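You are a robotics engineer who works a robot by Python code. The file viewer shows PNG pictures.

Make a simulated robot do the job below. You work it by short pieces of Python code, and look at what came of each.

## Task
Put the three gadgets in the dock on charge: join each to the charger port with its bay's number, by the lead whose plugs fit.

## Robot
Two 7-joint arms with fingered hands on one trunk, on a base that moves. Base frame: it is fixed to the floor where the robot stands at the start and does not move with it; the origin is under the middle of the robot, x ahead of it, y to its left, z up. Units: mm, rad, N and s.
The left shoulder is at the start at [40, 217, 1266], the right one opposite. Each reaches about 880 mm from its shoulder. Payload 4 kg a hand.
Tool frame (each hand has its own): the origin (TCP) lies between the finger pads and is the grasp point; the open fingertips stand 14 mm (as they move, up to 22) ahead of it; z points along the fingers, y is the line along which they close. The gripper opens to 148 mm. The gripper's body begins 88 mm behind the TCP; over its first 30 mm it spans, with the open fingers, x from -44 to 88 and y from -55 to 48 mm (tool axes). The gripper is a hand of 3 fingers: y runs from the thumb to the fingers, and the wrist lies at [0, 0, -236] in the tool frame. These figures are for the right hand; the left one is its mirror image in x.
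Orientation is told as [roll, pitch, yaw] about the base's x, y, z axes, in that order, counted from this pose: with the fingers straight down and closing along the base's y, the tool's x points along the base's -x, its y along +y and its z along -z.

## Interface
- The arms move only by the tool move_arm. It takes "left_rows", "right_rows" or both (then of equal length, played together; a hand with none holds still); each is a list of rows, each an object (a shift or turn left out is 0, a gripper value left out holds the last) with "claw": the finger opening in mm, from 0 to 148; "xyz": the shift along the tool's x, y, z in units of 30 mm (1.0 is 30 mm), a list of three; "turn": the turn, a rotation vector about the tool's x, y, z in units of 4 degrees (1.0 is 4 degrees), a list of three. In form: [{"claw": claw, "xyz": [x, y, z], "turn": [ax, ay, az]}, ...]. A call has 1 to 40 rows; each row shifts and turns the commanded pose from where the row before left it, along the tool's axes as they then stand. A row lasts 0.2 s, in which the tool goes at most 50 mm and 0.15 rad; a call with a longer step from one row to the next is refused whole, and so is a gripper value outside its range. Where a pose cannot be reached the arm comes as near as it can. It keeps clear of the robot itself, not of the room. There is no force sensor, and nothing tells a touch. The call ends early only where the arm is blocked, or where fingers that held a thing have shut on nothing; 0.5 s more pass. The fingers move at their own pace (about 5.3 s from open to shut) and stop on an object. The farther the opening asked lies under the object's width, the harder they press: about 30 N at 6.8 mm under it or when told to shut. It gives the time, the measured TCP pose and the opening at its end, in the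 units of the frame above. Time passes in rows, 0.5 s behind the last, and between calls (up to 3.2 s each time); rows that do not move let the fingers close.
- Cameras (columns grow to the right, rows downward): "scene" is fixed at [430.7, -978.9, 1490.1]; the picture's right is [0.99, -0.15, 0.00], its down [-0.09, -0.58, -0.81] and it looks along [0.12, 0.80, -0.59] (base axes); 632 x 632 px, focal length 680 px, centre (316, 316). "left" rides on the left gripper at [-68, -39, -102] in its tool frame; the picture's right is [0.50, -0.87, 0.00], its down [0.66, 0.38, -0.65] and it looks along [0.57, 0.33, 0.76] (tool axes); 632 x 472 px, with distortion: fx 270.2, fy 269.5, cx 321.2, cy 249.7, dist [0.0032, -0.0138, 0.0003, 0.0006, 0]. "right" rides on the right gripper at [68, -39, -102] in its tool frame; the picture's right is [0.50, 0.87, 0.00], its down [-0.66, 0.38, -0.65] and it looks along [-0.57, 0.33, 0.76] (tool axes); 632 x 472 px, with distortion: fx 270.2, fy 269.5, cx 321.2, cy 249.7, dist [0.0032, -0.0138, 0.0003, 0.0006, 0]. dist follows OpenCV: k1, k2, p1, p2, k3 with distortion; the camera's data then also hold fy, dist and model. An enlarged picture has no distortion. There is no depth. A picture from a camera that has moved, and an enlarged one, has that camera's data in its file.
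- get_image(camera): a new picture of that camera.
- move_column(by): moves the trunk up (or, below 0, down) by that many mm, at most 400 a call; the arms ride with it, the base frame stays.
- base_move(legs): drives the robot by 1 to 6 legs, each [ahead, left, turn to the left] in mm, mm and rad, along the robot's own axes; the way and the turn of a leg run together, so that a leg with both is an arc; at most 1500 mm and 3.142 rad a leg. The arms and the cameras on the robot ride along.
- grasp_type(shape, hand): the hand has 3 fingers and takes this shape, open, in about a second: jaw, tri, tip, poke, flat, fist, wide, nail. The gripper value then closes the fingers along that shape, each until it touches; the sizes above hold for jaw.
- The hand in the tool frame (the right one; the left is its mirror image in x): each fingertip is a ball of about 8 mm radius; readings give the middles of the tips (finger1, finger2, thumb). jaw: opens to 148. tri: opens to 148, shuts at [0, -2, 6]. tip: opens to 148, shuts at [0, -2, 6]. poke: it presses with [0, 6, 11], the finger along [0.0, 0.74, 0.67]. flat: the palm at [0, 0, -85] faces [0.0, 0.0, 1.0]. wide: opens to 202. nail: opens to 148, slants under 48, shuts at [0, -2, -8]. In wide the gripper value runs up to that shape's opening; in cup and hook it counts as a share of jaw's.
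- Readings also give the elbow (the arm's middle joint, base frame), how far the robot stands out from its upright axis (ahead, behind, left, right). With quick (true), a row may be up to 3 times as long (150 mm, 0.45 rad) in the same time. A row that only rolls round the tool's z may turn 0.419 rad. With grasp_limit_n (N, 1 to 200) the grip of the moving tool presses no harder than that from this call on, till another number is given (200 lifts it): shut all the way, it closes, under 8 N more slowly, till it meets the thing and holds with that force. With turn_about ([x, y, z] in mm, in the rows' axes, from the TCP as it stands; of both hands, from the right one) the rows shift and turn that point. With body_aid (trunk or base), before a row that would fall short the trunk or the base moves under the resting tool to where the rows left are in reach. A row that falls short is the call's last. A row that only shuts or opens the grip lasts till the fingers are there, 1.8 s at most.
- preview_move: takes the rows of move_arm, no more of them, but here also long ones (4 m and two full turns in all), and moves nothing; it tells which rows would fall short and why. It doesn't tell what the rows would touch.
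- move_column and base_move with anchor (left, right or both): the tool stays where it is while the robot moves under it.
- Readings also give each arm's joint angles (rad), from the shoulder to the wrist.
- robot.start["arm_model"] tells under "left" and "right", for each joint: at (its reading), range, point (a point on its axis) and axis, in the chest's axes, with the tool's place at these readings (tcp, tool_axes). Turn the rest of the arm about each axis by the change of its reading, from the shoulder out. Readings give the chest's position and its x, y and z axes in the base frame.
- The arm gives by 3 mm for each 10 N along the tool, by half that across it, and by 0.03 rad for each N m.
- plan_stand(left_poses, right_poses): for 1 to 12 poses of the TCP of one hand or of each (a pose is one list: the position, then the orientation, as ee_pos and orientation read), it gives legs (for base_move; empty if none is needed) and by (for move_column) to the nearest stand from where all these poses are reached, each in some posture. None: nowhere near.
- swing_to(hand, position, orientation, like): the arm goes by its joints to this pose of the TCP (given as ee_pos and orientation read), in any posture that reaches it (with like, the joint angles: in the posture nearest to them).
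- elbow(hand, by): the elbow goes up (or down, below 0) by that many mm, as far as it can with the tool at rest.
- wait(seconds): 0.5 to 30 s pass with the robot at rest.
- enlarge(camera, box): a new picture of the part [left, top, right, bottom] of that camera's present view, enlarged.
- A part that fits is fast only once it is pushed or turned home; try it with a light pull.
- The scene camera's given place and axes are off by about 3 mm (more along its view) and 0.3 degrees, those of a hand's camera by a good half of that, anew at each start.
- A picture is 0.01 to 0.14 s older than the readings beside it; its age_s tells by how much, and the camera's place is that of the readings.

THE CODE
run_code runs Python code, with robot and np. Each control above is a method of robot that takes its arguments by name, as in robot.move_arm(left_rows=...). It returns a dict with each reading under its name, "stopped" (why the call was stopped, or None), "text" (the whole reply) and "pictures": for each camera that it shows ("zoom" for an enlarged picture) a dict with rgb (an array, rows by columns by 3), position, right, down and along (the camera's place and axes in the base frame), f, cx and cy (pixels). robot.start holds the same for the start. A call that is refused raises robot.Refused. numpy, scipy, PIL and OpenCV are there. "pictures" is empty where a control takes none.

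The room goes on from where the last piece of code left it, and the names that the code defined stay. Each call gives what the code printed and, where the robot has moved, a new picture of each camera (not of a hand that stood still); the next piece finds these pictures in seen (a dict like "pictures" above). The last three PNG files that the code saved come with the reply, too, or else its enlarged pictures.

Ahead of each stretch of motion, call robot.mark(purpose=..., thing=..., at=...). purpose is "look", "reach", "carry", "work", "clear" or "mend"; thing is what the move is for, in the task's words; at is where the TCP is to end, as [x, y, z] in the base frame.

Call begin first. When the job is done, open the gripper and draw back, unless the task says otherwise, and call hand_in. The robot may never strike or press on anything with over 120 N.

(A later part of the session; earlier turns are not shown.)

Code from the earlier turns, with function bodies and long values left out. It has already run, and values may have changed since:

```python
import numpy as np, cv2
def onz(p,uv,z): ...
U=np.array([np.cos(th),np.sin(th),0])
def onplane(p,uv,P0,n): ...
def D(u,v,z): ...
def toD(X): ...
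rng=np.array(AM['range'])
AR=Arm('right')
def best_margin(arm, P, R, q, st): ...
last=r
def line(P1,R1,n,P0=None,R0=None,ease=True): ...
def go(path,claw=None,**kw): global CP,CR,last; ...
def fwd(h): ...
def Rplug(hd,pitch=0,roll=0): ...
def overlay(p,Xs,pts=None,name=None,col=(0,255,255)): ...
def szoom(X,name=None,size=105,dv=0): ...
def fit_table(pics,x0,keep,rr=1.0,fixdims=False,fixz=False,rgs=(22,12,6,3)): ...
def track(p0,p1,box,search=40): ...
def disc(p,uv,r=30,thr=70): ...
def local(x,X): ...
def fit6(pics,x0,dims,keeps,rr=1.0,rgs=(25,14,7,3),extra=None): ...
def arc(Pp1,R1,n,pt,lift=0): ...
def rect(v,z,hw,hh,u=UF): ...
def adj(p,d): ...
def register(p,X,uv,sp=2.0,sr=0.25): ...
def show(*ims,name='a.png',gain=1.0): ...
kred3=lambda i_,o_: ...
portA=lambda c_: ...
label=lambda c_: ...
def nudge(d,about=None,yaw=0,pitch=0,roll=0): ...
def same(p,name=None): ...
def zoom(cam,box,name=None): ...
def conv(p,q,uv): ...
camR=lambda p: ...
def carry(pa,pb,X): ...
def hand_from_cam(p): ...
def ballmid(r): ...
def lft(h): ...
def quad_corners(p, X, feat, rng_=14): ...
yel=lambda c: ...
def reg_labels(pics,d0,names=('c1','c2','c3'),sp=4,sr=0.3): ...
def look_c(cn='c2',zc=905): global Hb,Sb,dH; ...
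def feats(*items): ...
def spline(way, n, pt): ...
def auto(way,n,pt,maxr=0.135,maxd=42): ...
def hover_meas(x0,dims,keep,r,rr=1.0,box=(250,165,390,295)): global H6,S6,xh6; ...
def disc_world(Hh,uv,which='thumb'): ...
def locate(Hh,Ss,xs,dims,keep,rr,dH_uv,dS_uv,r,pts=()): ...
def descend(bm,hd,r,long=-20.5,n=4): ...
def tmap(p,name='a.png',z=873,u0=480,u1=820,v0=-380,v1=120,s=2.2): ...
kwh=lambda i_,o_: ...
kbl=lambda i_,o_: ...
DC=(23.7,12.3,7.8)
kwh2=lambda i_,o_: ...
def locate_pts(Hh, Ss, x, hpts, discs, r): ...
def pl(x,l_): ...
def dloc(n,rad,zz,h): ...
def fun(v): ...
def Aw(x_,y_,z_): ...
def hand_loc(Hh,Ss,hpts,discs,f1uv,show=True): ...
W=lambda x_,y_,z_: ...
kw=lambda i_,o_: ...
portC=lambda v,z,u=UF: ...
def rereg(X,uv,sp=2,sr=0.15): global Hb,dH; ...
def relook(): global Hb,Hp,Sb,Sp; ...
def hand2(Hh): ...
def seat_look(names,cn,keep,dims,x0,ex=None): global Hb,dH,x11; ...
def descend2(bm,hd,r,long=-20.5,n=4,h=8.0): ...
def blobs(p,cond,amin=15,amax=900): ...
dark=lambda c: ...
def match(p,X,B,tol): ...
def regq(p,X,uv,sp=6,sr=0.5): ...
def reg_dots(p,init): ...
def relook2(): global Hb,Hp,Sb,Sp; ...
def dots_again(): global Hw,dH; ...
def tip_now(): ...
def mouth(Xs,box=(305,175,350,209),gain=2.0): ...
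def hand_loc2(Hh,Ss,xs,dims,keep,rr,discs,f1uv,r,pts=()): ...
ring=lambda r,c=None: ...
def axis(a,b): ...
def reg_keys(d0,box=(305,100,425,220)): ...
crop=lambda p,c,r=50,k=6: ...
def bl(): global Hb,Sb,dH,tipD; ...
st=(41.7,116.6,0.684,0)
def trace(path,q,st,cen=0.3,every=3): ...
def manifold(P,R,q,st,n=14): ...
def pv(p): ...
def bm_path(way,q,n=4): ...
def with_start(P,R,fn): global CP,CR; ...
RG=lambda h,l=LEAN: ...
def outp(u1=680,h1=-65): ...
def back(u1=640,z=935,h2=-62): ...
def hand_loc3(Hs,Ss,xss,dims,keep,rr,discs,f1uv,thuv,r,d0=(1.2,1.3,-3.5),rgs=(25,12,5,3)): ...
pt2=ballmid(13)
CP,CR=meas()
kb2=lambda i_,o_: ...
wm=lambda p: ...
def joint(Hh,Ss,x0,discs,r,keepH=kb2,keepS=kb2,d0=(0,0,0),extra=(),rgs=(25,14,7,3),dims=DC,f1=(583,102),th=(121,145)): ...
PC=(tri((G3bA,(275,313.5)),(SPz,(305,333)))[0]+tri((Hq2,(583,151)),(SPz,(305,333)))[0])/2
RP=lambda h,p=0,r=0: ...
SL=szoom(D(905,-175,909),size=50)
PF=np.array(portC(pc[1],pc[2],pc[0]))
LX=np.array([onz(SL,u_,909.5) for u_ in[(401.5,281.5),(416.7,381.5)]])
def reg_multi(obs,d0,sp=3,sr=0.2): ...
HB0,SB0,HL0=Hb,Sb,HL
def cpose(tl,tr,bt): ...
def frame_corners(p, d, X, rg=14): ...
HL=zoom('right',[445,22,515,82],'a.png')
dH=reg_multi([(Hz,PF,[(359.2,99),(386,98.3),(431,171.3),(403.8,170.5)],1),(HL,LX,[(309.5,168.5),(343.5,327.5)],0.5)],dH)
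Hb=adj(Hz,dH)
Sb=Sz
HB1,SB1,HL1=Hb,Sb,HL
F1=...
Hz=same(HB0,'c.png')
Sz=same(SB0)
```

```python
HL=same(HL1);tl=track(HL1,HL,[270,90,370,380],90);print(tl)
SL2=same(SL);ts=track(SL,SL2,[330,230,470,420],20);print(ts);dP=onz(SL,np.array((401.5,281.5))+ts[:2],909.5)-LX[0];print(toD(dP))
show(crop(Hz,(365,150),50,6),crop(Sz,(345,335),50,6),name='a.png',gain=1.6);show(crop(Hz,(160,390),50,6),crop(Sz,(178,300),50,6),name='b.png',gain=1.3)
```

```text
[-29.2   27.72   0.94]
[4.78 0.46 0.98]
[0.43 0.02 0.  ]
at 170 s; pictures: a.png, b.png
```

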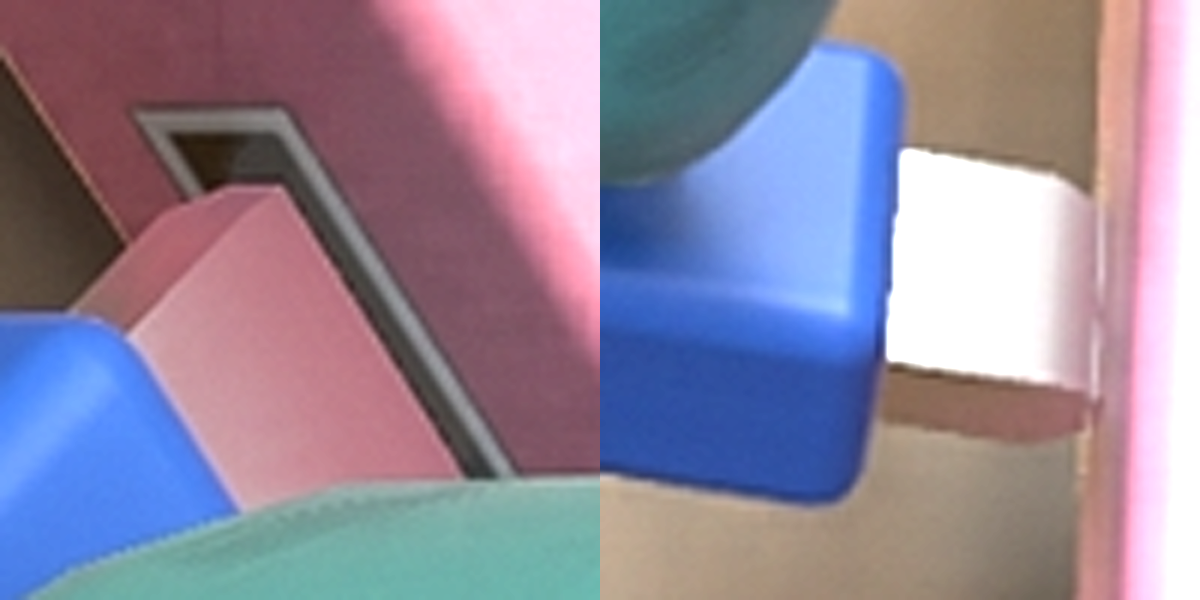

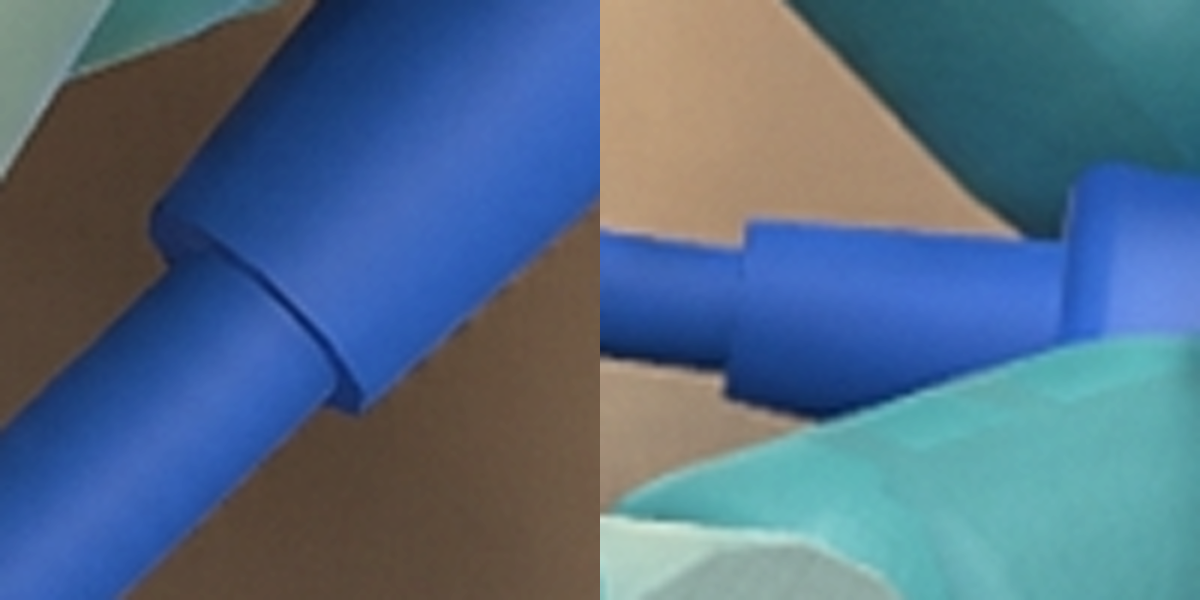

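```python
PC0=PC.copy();PC=PC+dP;PF=PF+dP;LX=LX+dP
dH=reg_multi([(Hz,PF[:2],[(336.7,118),(363.2,117.7)],1),(HL,LX,np.array([(309.5,168.5),(343.5,327.5)])+tl[:2],0.3)],dH)
Hb=adj(Hz,dH);Sb=Sz
m_,b_=feats(('mouthL',(361.8,131),(377,317.8)),('boot',(152.7,391.9),(150.5,301.4)));print(m_-toD(PC),b_-toD(PC));axis(b_,m_-[0,3.85,0.7])
print('inner corners',[toD(onplane(HB1,np.array(u_)/6+[340,85],PC0,U)-PC0) for u_ in[(155,107),(267,105),(505,492),(392,488)]])
for nm,uh in[('tipL top',(281,186)),('tipL bottom',(232,185))]: print(nm,toD(onplane(Hb,np.array(uh)/6+[315,100],PC,U)-PC))
```

```text
[ 0.81 -1.08 -1.82] [ 0.12 -0.08  0.47] [ 0.7  0.  -0.7 -0.  -0.1  0.2  0.2 -0.2]
mouthL [ 778.55 -171.37  902.55] [0.04, 0.04]
boot [ 739.76 -174.61  902.69] [0.04, 0.04]
[-0.23  3.71  1.16] [-39.02   0.46   1.3 ]
len 38.80443156855425 yaw -0.8907710453138475 pitch(nose up) -1.248455784969307
inner corners [array([-0.  ,  4.83, -1.72]), array([-0.  ,  4.8 ,  1.78]), array([-0.  , -4.76,  1.75]), array([ 0.  , -4.78, -1.79])]
tipL top [0.   3.47 0.68]
tipL bottom [-0.    3.49 -0.88]
at 170 s; pictures: none, as the robot has not moved
```

```python
HB2,SB2=Hb,Sb
go([(CP+D(0.3,0,-0.4),CR),(CP+D(1.2,0,-0.6),CR),(CP+D(2.4,0,-0.7),CR),(CP+D(3.6,0,-0.8),CR)],claw=4,grasp_limit_n=7)
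def pk():
    global Hz,Sz
    Hz=same(HB0,'c.png');Sz=same(SB0);mouth(PC+D(-8,0,0),box=(312,178,357,212),gain=1.4)
    print('plug',track(SB1,Sz,[290,335,322,375],60),'boot',track(SB1,Sz,[115,285,160,315],60),'phone',track(SB1,Sz,[375,150,440,210],10),'in hand',track(HB1,Hz,[120,360,200,420],25),track(HB1,Hz,[280,140,345,175],25))
pk()
```

```text
t 170.9 stopped None | meas-cmd (U,V,z) [-2.63 -0.28 -0.39] rot deg [ 0.19  0.41 -0.09] | open 12.9 tips [[2.6, 2.3, 0.8], [-12.2, 8.3, 5.3], [-0.6, -13.3, 5.0]] q [0.908, 1.965, -2.019, 1.651, -0.206, -0.361, -2.536] trunk [-433.0, 72.0]
plug [24.9   2.89  0.95] boot [24.99  1.08  0.98] phone [ 2.77 -0.38  1.  ] in hand [-3.3  11.72  0.99] [-0.23 11.82  0.96]
at 171 s; pictures: scene, c.png, a.png, b.png
```

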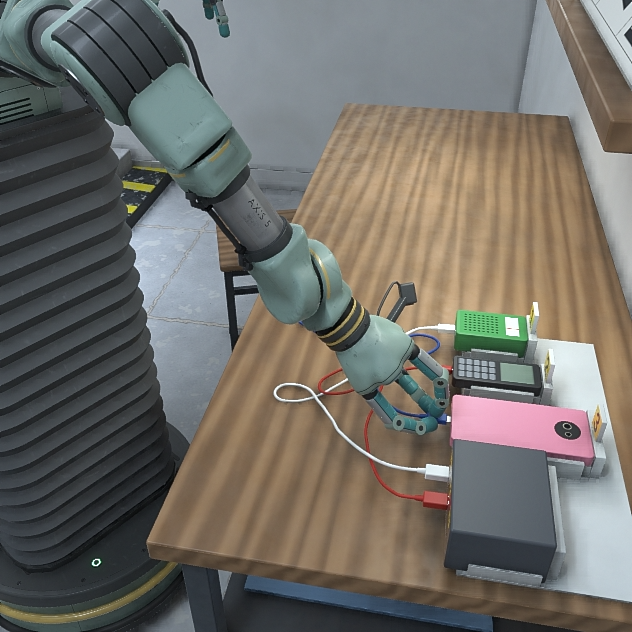

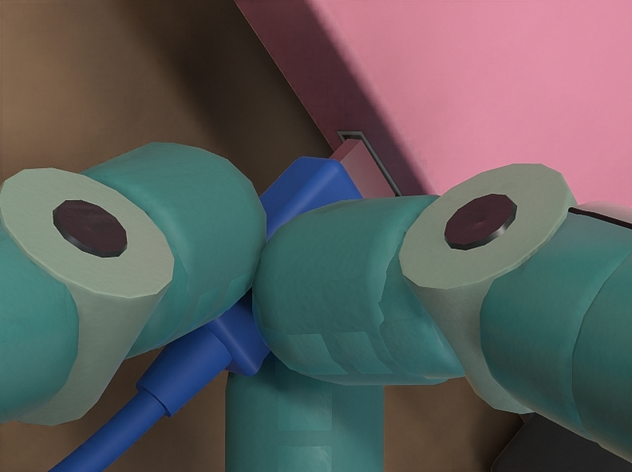

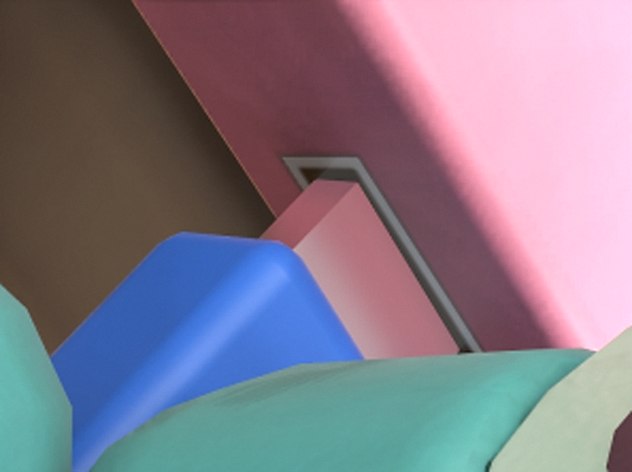

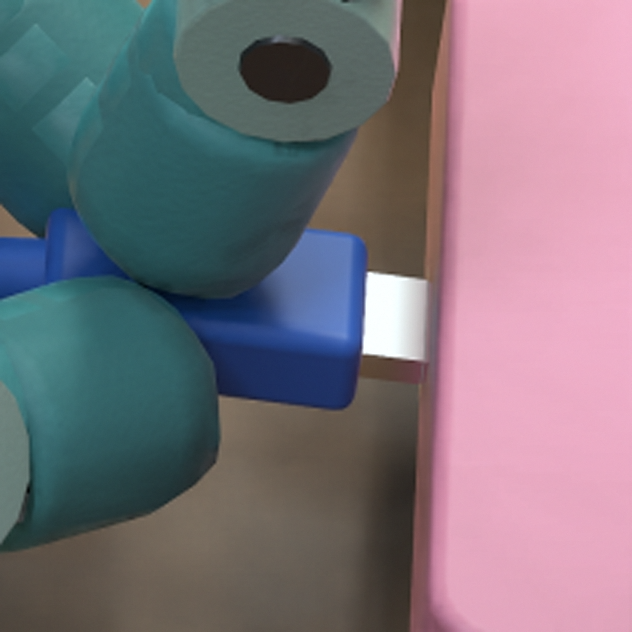

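```python
go(line(*nudge((6,0,0),PC,roll=-3),5,ease=False));pk()
```

```text
t 172.3 stopped None | meas-cmd (U,V,z) [-3.86 -0.5   0.76] rot deg [0.18 0.54 0.02] | open 13.0 tips [[2.6, 2.3, 0.8], [-11.8, 7.1, 6.8], [-0.6, -13.3, 5.0]] q [0.796, 1.939, -1.941, 1.648, -0.131, -0.394, -2.574] trunk [-433.0, 72.0]
plug [40.76  4.03  0.92] boot [54.96  1.1   0.95] phone [10.    0.53  0.89] in hand [-8.02 17.45  0.97] [-11.36  14.93   0.93]
at 172 s; pictures: scene, right, c.png, a.png, b.png
```

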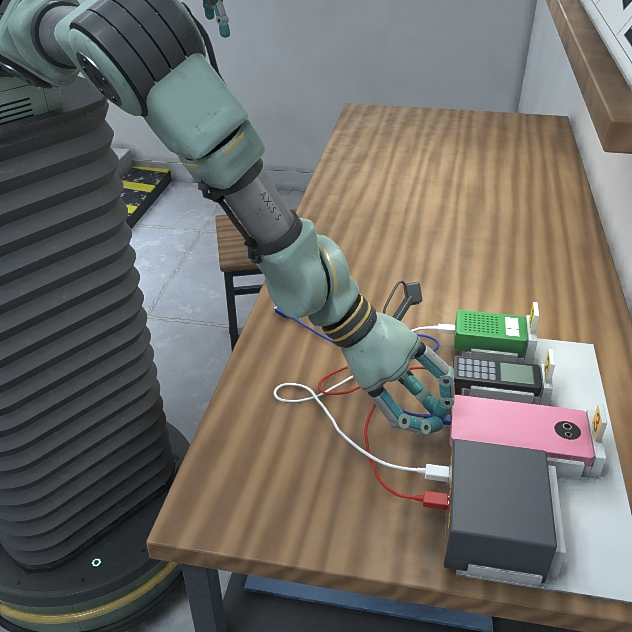

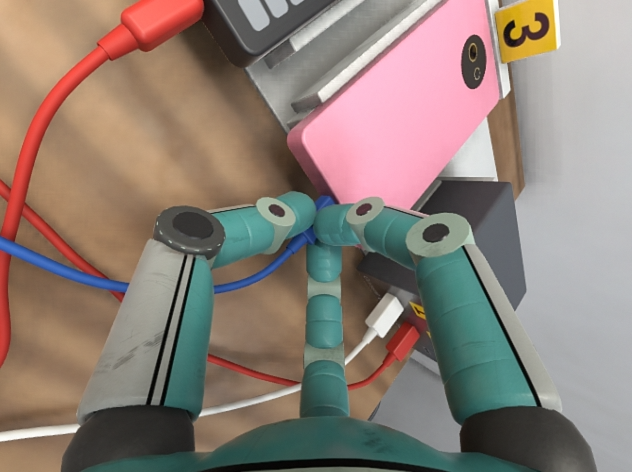

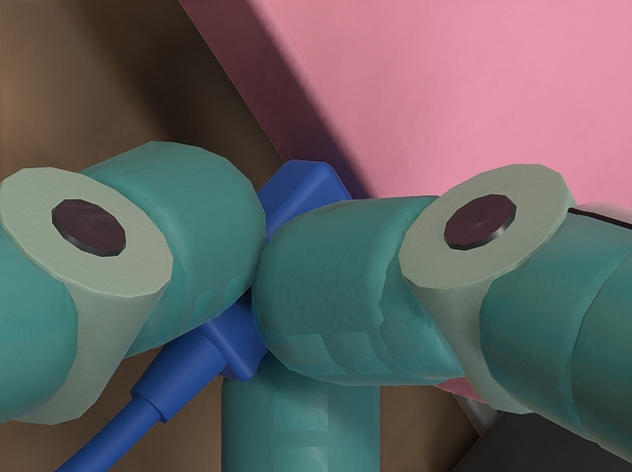

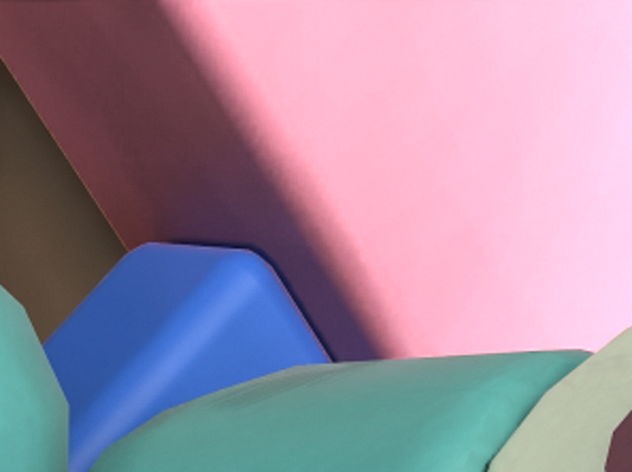

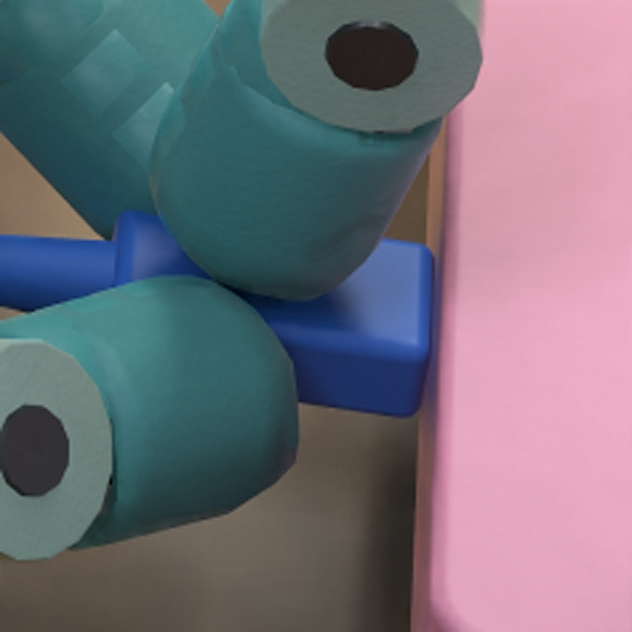

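```python
M0=szoom(PC+D(-8,0,0),size=36)
go([(CP+D(0.8,0,-0.4),CR),(CP+D(1.6,0,-0.7),CR)]);M1=same(M0);print('plug',track(M0,M1,[100,200,160,275],25))
go([(CP+D(-s,0,0),CR) for s in(2,4.5,6.3)]);M2=same(M0);show(M1['rgb'],M2['rgb'])
print('plug',track(M1,M2,[100,200,150,275],25),'phone',track(M1,M2,[400,480,470,600],25),'finger',track(M1,M2,[30,380,130,560],25),'lens',track(SL2,same(SL),[330,230,470,420],20))
Se=szoom(D(520,40,874),'b.png',105)
```

```text
t 172.9 stopped None | meas-cmd (U,V,z) [-5.21 -0.3   1.06] rot deg [0.18 0.54 0.14] | open 13.0 tips [[2.6, 2.3, 0.8], [-10.5, 7.6, 5.3], [-0.6, -13.3, 5.0]] q [0.794, 1.936, -1.941, 1.644, -0.129, -0.394, -2.574] trunk [-433.0, 72.0]
plug [0.41 0.88 0.99]
t 174.3 stopped None | meas-cmd (U,V,z) [-0.39 -0.6   1.76] rot deg [0.17 0.1  0.11] | open 12.6 tips [[2.6, 2.3, 0.8], [-10.8, 8.7, 5.8], [-0.6, -13.3, 5.0]] q [0.808, 1.944, -1.957, 1.663, -0.141, -0.417, -2.56] trunk [-433.0, 72.0]
plug [-11.07  11.86   0.88] phone [-6.26  3.98  1.  ] finger [-15.3    3.6    0.99] lens [-6.34 -2.25  0.98]
at 174 s; pictures: scene, a.png, b.png
```

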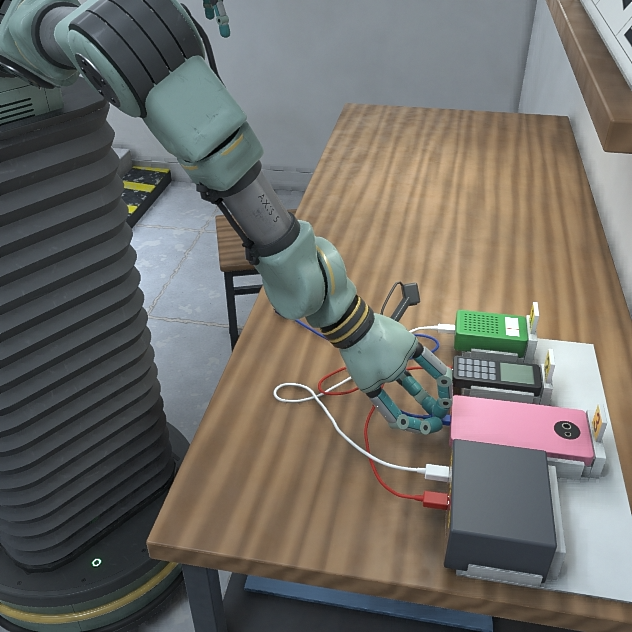

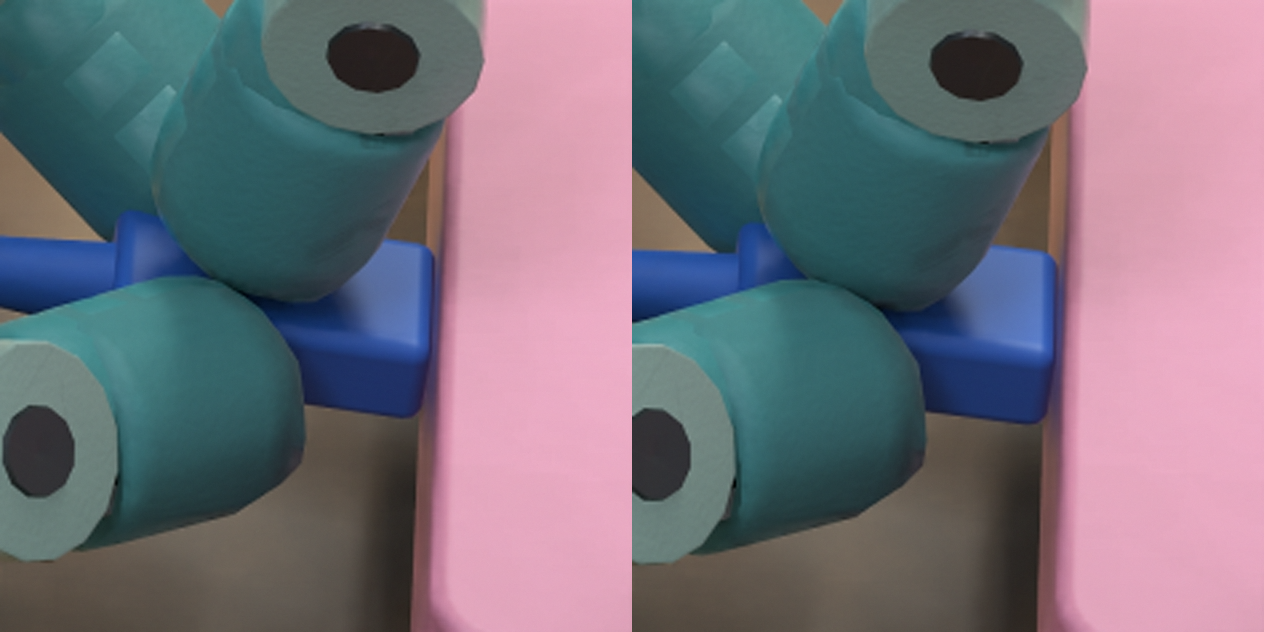

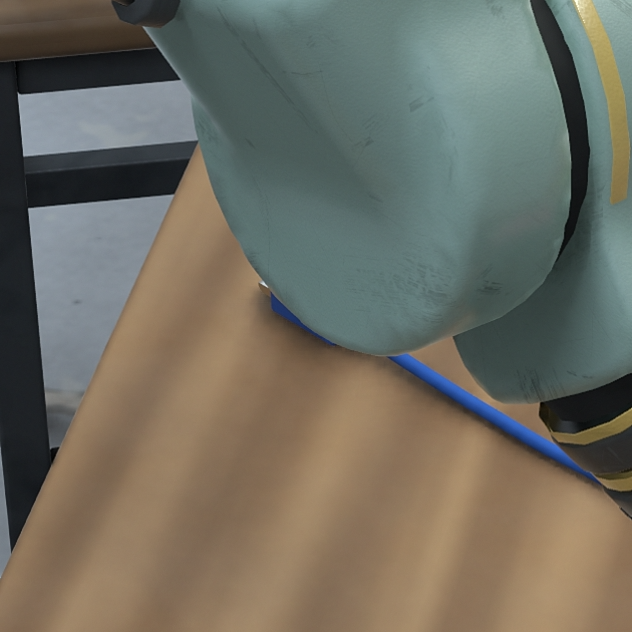

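```python
robot.mark(purpose='clear',thing='blue lead, small plug in the bay 3 gadget',at=(CP+D(-16,0,25)).tolist())
go([(CP+D(0.3,0,0),CR),(CP+D(0,0,0.5),CR),(CP+D(-3,0,4),CR),(CP+D(-9,0,14),CR),(CP+D(-16,0,25),CR)],claw=21.5,grasp_limit_n=5)
M4=same(M0,'a.png');Se=same(Se,'b.png');Hf=zoom('right',[0,0,400,472],'c.png')
qn=np.array(last['right_joint angles'])
for (u,v) in [(530,40),(600,-50)]:
    m_,q=bm_path([(700,-150,940,-19,55)]+[(700+(u-700)*s,-150+(v+150)*s,940-50*s,h,55) for s,h in zip((.1,.3,.5,.7,.9,1,1),(10,40,70,100,120,135,150))],qn);print((u,v),m_,q)
```

```text
t 176.5 stopped None | meas-cmd (U,V,z) [-1.68 -1.38 -0.04] rot deg [-0.04  0.3   0.01] | open 21.5 tips [[15.8, 9.1, 6.2], [-15.7, 9.3, 5.0], [0.0, -18.2, 5.6]] q [0.738, 2.018, -1.888, 1.761, -0.112, -0.44, -2.58] trunk [-433.0, 72.0]
(530, 40) [ 0.5   0.71  0.77  0.82  0.62  0.27 -0.18 -0.71] [-1.15  1.92 -0.    1.22 -2.77 -1.7  -1.36]
(600, -50) [0.5  0.71 0.82 0.92 0.53 0.44 0.42 0.31] [ 0.91  1.22 -2.24  0.38 -2.4  -2.55 -1.03]
at 177 s; pictures: scene, right, a.png, b.png, c.png
```

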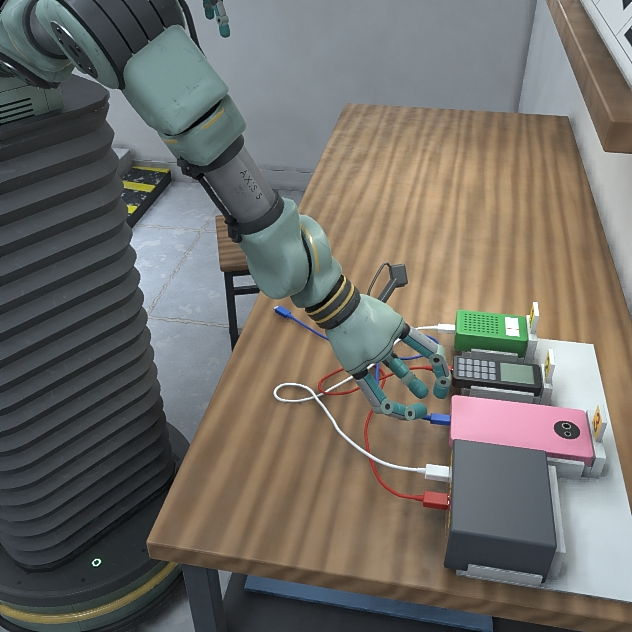

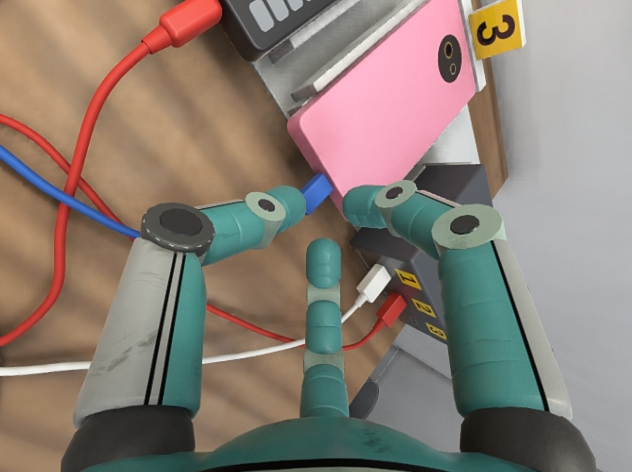

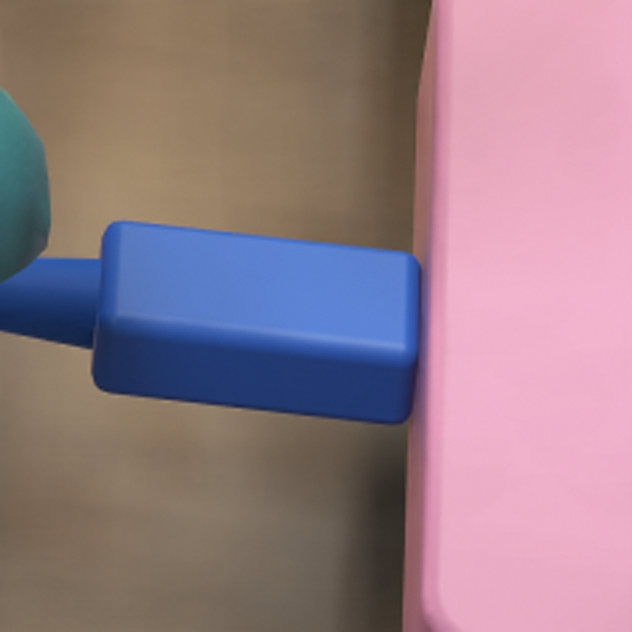

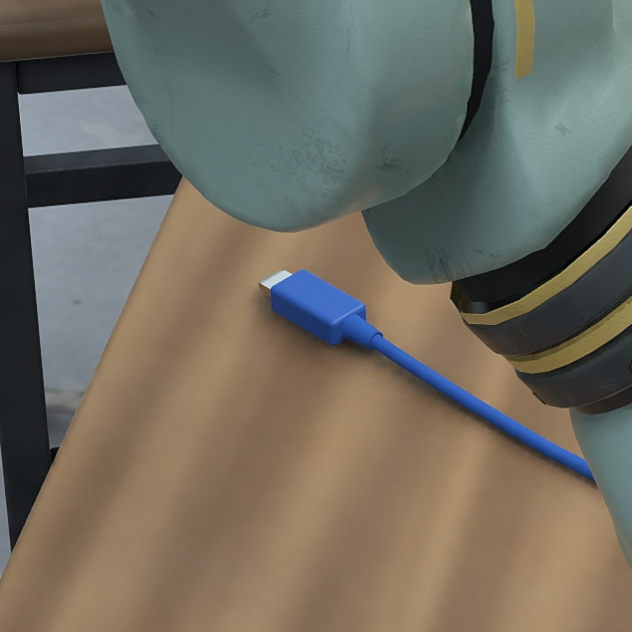

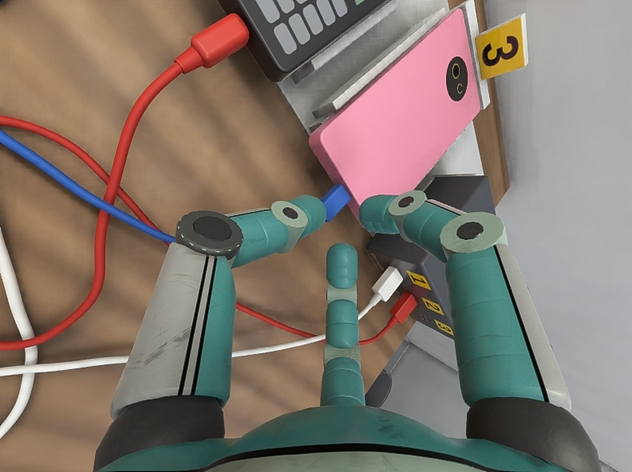

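```python
Sc=szoom(onz(Se,(320,308),874.4),None,50);a_=onz(Se,(286,291),874.4);b_=onz(Se,(377,341),874.4);h0=np.degrees(np.arctan2(*(a_-b_)[1::-1]))
xo,Xo,Eo=fit_table([Sc],[*a_[:2],870.5,h0,*DC],kbl,fixdims=True,fixz=True);overlay(Sc,[Xo],Eo[0],'a.png');print(toD(xo[:3]))
hd=xo[3];pt=ballmid(19);Pg=np.array(xo[:3])-20*fwd(hd)+[0,0,8];g=toD(Pg);print(g)
for l in (55,50,45):
    for mid in [(640,-80),(600,-20)]:
        way=[(720,-160,945,-10,55),(690,-130,945,20,55),(*mid,940,55,l),(*mid,930,85,l),((mid[0]+g[0])/2,(mid[1]+g[1])/2,915,110,l),(g[0],g[1],895,hd,l),(*g,hd,l)]
        m_,q=bm_path(way,qn);print(l,mid,m_,q,AR.fk(q,st)[2][3])
Rg=RG(hd,50)
sols=[]
rs=np.random.RandomState(0)
for _ in range(60):
    q,e=AR.ik(Pg-Rg@pt,Rg,rs.uniform(rng[:,0],rng[:,1]),st,it=80,cen=0.2,nc=10)
    if e<1: m_,q=best_margin(AR,Pg-Rg@pt,Rg,q,st);sols.append((round(m_,2),q.round(1).tolist()))
for s in sorted(sols,reverse=True)[:25]: print(s)
```

```text
[ 498.81 -120.17  870.5   127.53   23.7    12.3     7.8 ] [78] [0.38]
[510.76  48.77 870.5 ]
[527.44  37.74 878.5 ]
55 (640, -80) [ 0.65  0.71  0.76  0.87  0.51  0.15 -0.06] [-1.15  1.71 -0.06  1.28 -2.75 -1.53 -1.25] [ 482.44 -269.1  1259.98]
55 (600, -20) [ 0.65  0.71  0.68  0.79  0.5   0.18 -0.06] [-1.15  1.71 -0.06  1.28 -2.75 -1.53 -1.25] [ 482.4  -269.15 1259.95]
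50 (640, -80) [0.65 0.71 0.71 0.86 0.51 0.24 0.15] [-1.    1.83 -0.37  1.39 -2.66 -1.37 -1.43] [ 500.35 -246.68 1288.55]
50 (600, -20) [0.65 0.71 0.63 0.73 0.48 0.23 0.15] [-1.    1.83 -0.37  1.39 -2.66 -1.37 -1.43] [ 500.2  -246.89 1288.5 ]
45 (640, -80) [0.65 0.71 0.66 0.79 0.51 0.28 0.21] [-0.95  1.92 -0.51  1.49 -2.6  -1.22 -1.56] [ 511.68 -227.4  1311.44]
45 (600, -20) [0.65 0.71 0.58 0.68 0.48 0.26 0.2 ] [-0.95  1.92 -0.51  1.49 -2.6  -1.22 -1.57] [ 512.09 -226.77 1311.51]
(np.float64(0.94), [0.6, 1.6, -1.6, 1.4, -0.8, 1.4, 1.3])
(np.float64(0.94), [0.6, 1.6, -1.6, 1.4, -0.8, 1.4, 1.3])
(np.float64(0.94), [0.5, 1.6, -1.4, 1.4, -0.8, 1.4, 1.3])
(np.float64(0.94), [0.5, 1.6, -1.5, 1.4, -0.8, 1.4, 1.3])
(np.float64(0.85), [0.8, 1.6, -1.7, 1.4, -0.8, 1.4, 1.3])
(np.float64(0.78), [0.8, 1.6, -1.8, 1.4, -0.8, 1.4, 1.3])
(np.float64(0.64), [-0.5, 1.7, -0.6, 1.4, -0.6, 1.4, 1.2])
(np.float64(0.61), [-0.5, 1.0, 0.6, 1.4, -2.1, 2.3, 1.4])
(np.float64(0.6), [-0.6, 1.7, -0.6, 1.4, -0.6, 1.4, 1.2])
(np.float64(0.59), [-0.6, 1.0, 0.6, 1.4, -2.0, 2.2, 1.4])
(np.float64(0.41), [1.3, 0.6, 2.2, 1.4, -0.8, -2.5, -1.7])
(np.float64(0.4), [1.3, 0.6, 2.2, 1.4, 0.4, 2.5, -0.4])
(np.float64(0.4), [1.3, 0.6, 2.2, 1.4, -0.8, -2.5, -1.7])
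(np.float64(0.39), [1.3, 0.6, 2.2, 1.4, 0.4, 2.5, -0.4])
(np.float64(0.39), [1.3, 0.6, 2.2, 1.4, 0.4, 2.4, -0.4])
(np.float64(0.39), [1.3, 0.6, 2.2, 1.4, 0.4, 2.4, -0.4])
(np.float64(0.39), [1.3, 0.6, 2.2, 1.4, -0.9, -2.4, -1.7])
(np.float64(0.28), [1.4, 0.7, 2.3, 1.4, 0.4, 2.1, -0.2])
(np.float64(0.28), [1.4, 0.7, 2.3, 1.4, 0.4, 2.1, -0.2])
(np.float64(0.18), [-1.0, 1.8, -0.4, 1.4, -2.7, -1.4, -1.4])
(np.float64(0.18), [-1.0, 1.8, -0.4, 1.4, -2.7, -1.4, -1.4])
(np.float64(0.17), [-0.6, 1.0, 0.5, 1.4, 2.7, -2.1, -0.2])
(np.float64(0.17), [-0.6, 1.0, 0.5, 1.4, 2.7, -2.2, -0.2])
(np.float64(0.17), [-0.6, 1.0, 0.5, 1.4, 2.7, -2.2, -0.2])
(np.float64(0.17), [-1.0, 1.8, -0.4, 1.4, -2.6, -1.4, -1.4])
at 177 s; pictures: a.png
```

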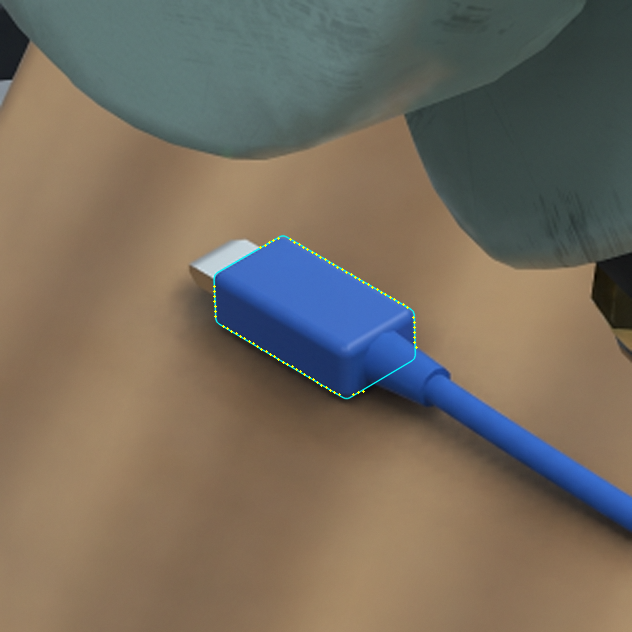

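```python
L2=50;Rg=RG(hd,L2);Pm=Pg+[0,0,15]-3*fwd(hd);P0=CP+CR@pt;print(toD(P0))
def outp(m=(630,-65)):
    return auto([(0.2,D(705,-145,950),RG(15,48)),(0.55,D(*m,945),RG(72,48)),(0.88,Pm-12*fwd(hd)+[0,0,20],RG(hd-5,L2)),(1,Pm,Rg)],14,pt)
def back(m=(600,-60),h=62):
    return with_start(Pm-Rg@pt,Rg,lambda:auto([(0.15,Pm+D(15,-15,22),RG(hd-17,L2)),(0.42,D(*m,930),RG(h,L2)),(0.7,D(680,-240,940),RG(10,L2)),(0.9,D(728,-338,932),RG(-17,L2)),(1,D(741,-342,905),RG(-19,L2))],14,pt2))
po=outp();pb=back();print(len(po),len(pb));qe=trace(po,qn,st,every=4);trace(pb,qe,st,every=4)
print(pv(po));dn=[(Pg+[0,0,-4]+4*fwd(hd)-Rg@pt,Rg)];print(pv(po+dn))
print(pv(po[::-2][::-1]+dn+pb[::-2][::-1]+[(pb[-1][0]+D(28,0,0),pb[-1][1])]))
```

```text
[ 740.22 -175.61  924.08]
24 26
3 [ 0.98  2.12 -2.08  1.7  -1.63 -0.35 -1.65] 0.0 [ 299.14 -370.4  1348.98]
7 [ 0.52  1.97 -2.    1.55 -1.81 -0.98 -1.31] 0.0 [ 375.06 -336.95 1364.01]
11 [ 0.11  1.88 -1.73  1.41 -1.91 -1.34 -1.29] 0.0 [ 424.07 -310.05 1349.88]
15 [-0.23  1.86 -1.32  1.38 -2.19 -1.45 -1.34] 0.0 [ 455.06 -287.1  1339.05]
19 [-0.63  1.87 -0.79  1.43 -2.51 -1.42 -1.41] 0.0 [ 487.74 -255.8  1326.54]
23 [-0.94  1.9  -0.5   1.42 -2.56 -1.39 -1.49] 0.0 [ 508.4  -233.09 1307.01]
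3 [-0.67  1.89 -0.87  1.48 -2.31 -1.39 -1.51] 0.0 [ 489.94 -252.74 1328.01]
7 [-0.42  1.87 -1.29  1.54 -1.92 -1.41 -1.54] 0.0 [ 466.97 -275.7  1338.17]
11 [-0.27  1.86 -1.63  1.61 -1.45 -1.5  -1.5 ] 0.0 [ 450.34 -291.34 1339.41]
15 [-0.25  1.8  -1.86  1.55 -0.99 -1.63 -1.23] 0.0 [ 442.58 -302.16 1321.8 ]
19 [-0.36  1.74 -1.86  1.44 -0.71 -1.52 -0.97] 0.0 [ 443.22 -304.82 1301.72]
23 [-0.43  1.69 -1.78  1.31 -0.64 -1.26 -0.87] 0.0 [ 441.62 -307.69 1284.51]
25 [-0.43  1.64 -1.73  1.23 -0.66 -1.17 -0.9 ] 0.0 [ 436.51 -312.29 1266.01]
every row is in reach
every row is in reach
every row is in reach
at 177 s; pictures: scene
```

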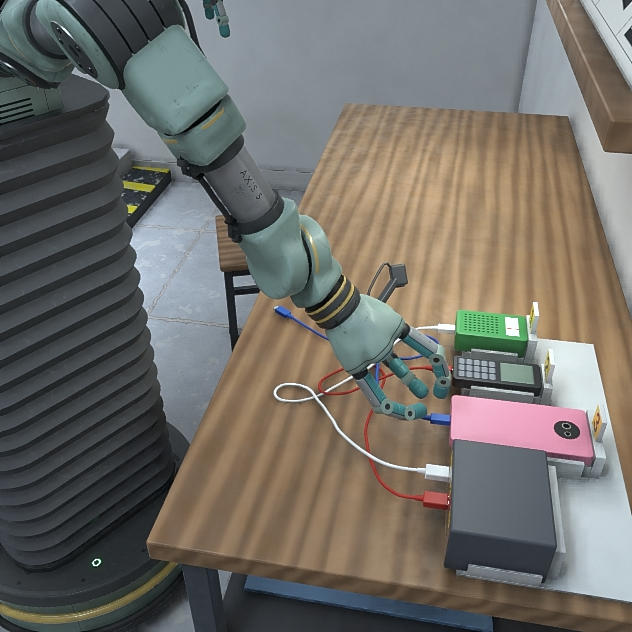

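```python
robot.mark(purpose='reach',thing='blue lead, second small plug',at=(Pg-Rg@pt).tolist())
go(po)
H6=zoom('right',(250,165,390,295),'a.png');S6=szoom(np.array(xo[:3])-22*fwd(hd)+[0,0,18],'b.png',80)
```

```text
t 183.9 stopped None | meas-cmd (U,V,z) [ 1.68 -0.88  0.47] rot deg [ 0.43 -0.07 -0.19] | open 21.5 tips [[15.8, 9.1, 6.2], [-15.7, 9.3, 5.0], [0.0, -18.2, 5.6]] q [-0.819, 1.88, -0.579, 1.45, -2.608, -1.377, -1.466] trunk [-433.0, 72.0]
at 184 s; pictures: scene, right, a.png, b.png
```

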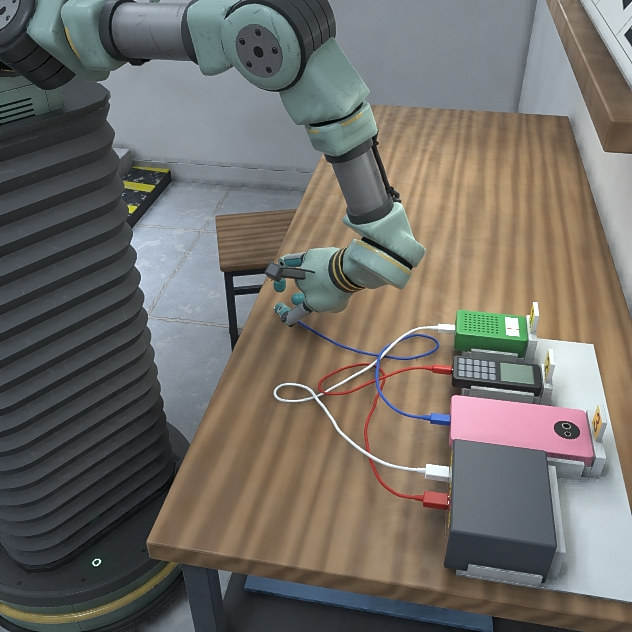

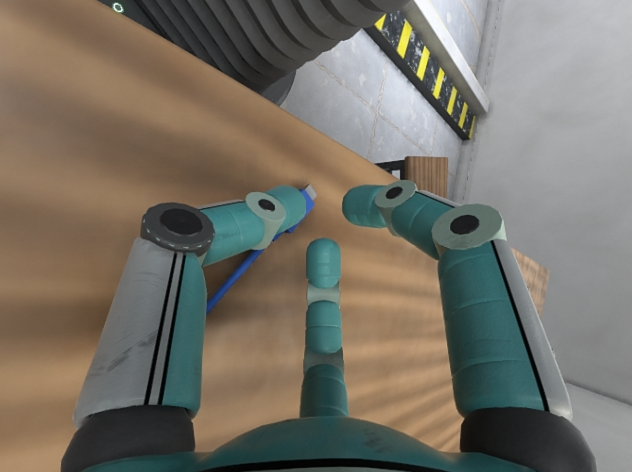

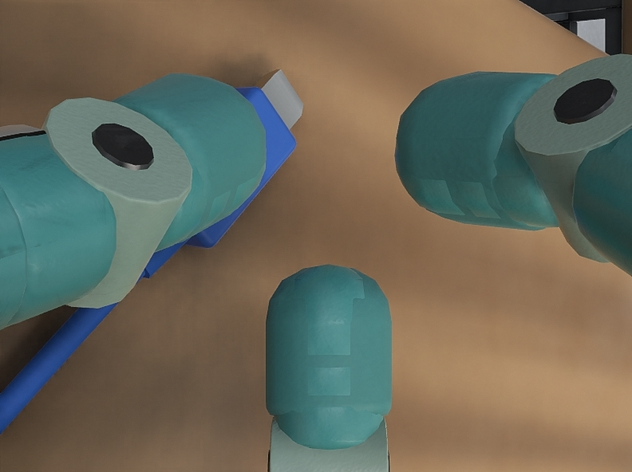

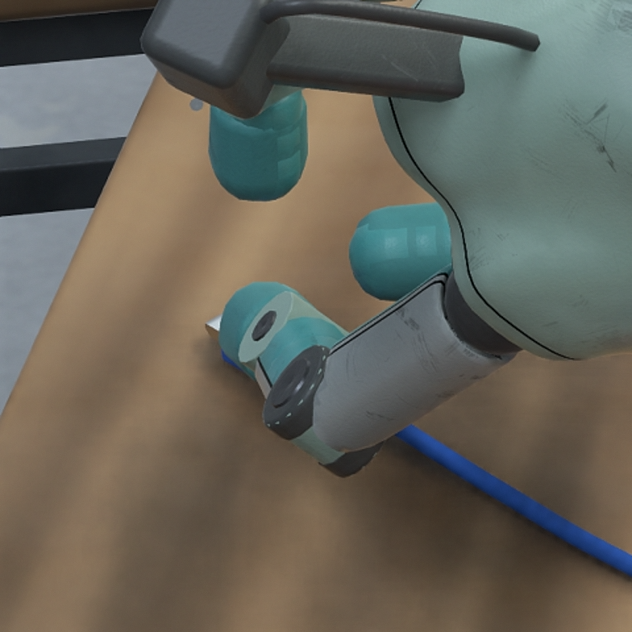

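```python
def disc2(p,uv,r=45):
    u,v=uv;im=p['rgb'][max(0,v-r):v+r,max(0,u-r):u+r].astype(int);m_=((im[...,1]-im[...,0]<6)&(im[...,1]<110)).astype(np.uint8);m_=cv2.morphologyEx(m_,cv2.MORPH_OPEN,np.ones((3,3)))
    n,lab,st_,cen=cv2.connectedComponentsWithStats(m_);k_=lab[r,r];return cen[k_]+[max(0,u-r)+.5,max(0,v-r)+.5]
print(disc(H6,(585,102),40,80),disc2(H6,(585,102)),disc(H6,(123,146),40,80),disc2(H6,(123,146)))
dsc=[('thumb',np.array((265,325.5)))]
bm,d_=hand_loc3([H6],S6,[xo],DC,kbl,1.0,dsc,disc2(H6,(585,102)),disc2(H6,(123,146)),19,(0,0,-2.5))
```

```text
[584.51 101.29] [584.76 101.31] [122.74 145.8 ] [122.82 146.03]
[  8.34 -29.32 -13.97] d [ 1.85  2.43 -2.06] [35] res [-1.51 -0.06] ball mid [-23.34  -1.62  23.94] cmd [-23.   0.  23.]
at 184 s; pictures: c.png
```

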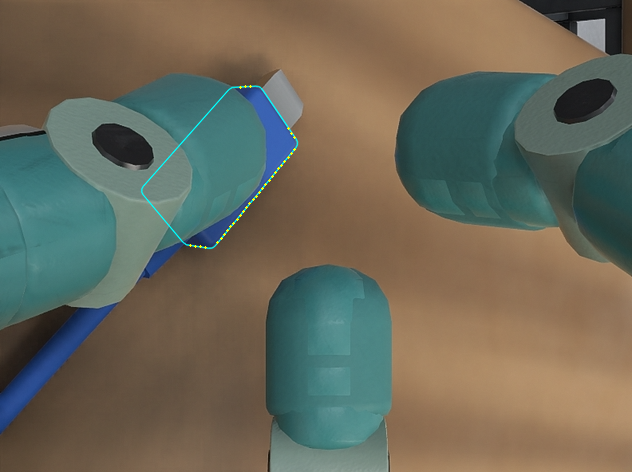

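```python
Rf=Rplug(hd);dl=np.array([-20,0.6,8.3])-bm
go([(CP+Rf@(dl*np.array([a,a,b])),CR) for a,b in[(.5,.16),(1,.5),(1,.85),(1,1)]])
H7=same(H6,'a.png');S7=same(S6,'b.png');t_=track(S6,S7,[245,300,300,360],100);print(t_)
bm7,d_=hand_loc3([H7],S7,[xo],DC,kbl,1.0,[('thumb',dsc[0][1]+t_[:2])],disc2(H7,(585,102)),disc2(H7,(123,146)),19,d_)
```

```text
t 185.1 stopped None | meas-cmd (U,V,z) [-0.08 -1.91  0.51] rot deg [-0.13 -0.1  -0.16] | open 21.4 tips [[15.8, 9.1, 6.2], [-15.7, 9.3, 5.0], [0.0, -18.2, 5.6]] q [-0.876, 1.845, -0.508, 1.442, -2.653, -1.342, -1.459] trunk [-433.0, 72.0]
[-26.76  65.22   0.99]
[  8.34 -28.86 -14.13] d [ 2.92  1.74 -3.43] [38] res [-0.76 -0.88] ball mid [-19.34   2.33   8.25] cmd [-19.66   2.22   7.36]
at 185 s; pictures: scene, right, a.png, b.png, c.png
```

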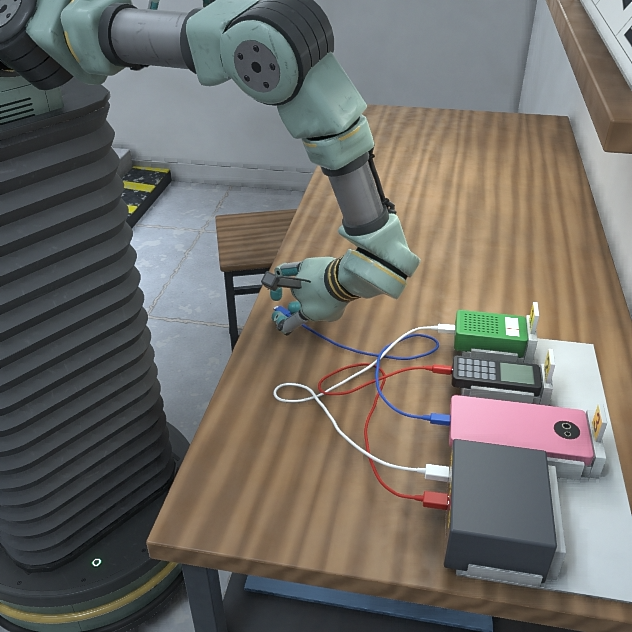

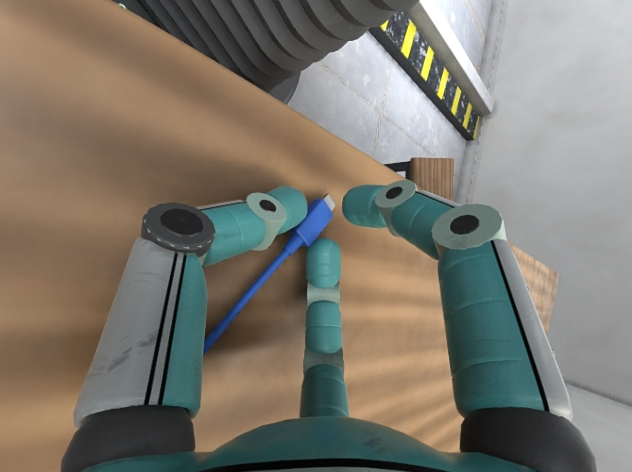

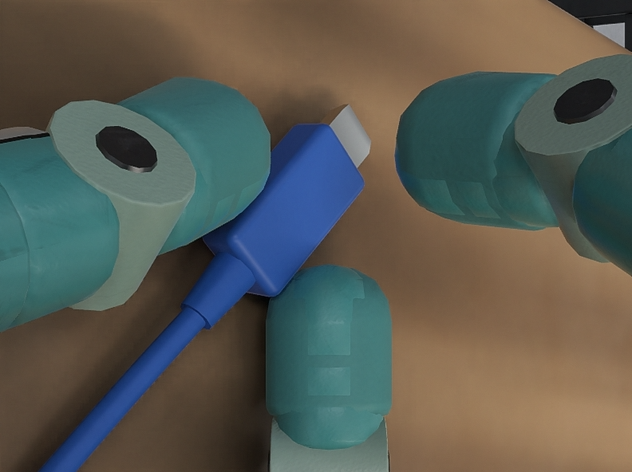

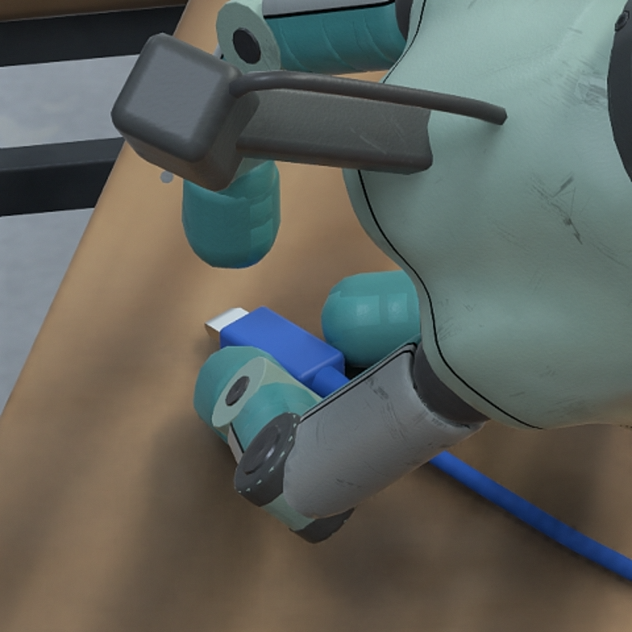

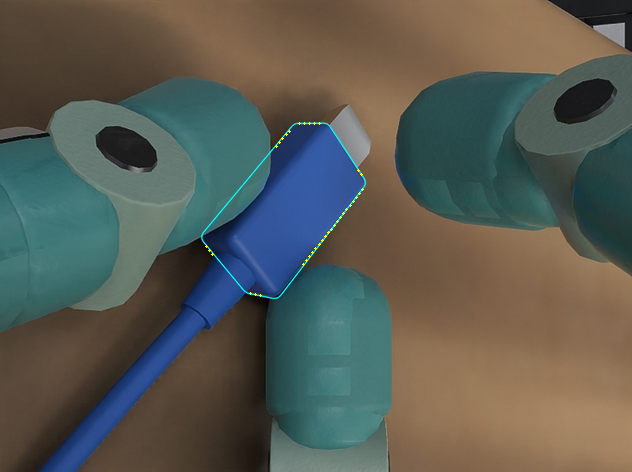

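```python
go([(CP+Rf@np.array([-0.8*a,-1.4*a,-3.0*b]),CR) for a,b in[(.8,.3),(1,.75),(1,1),(1,1),(1,1)]],claw=4,grasp_limit_n=5)
H8b=same(H6,'a.png');S8b=same(S6,'b.png')
```

```text
t 186.5 stopped None | meas-cmd (U,V,z) [-0.12 -0.57 -0.09] rot deg [-0.25  0.12 -0.25] | open 13.2 tips [[5.2, 3.1, 2.7], [-10.3, 9.3, 5.4], [0.2, -12.4, 4.3]] q [-0.899, 1.836, -0.473, 1.431, -2.669, -1.344, -1.443] trunk [-433.0, 72.0]
at 187 s; pictures: scene, right, a.png, b.png
```

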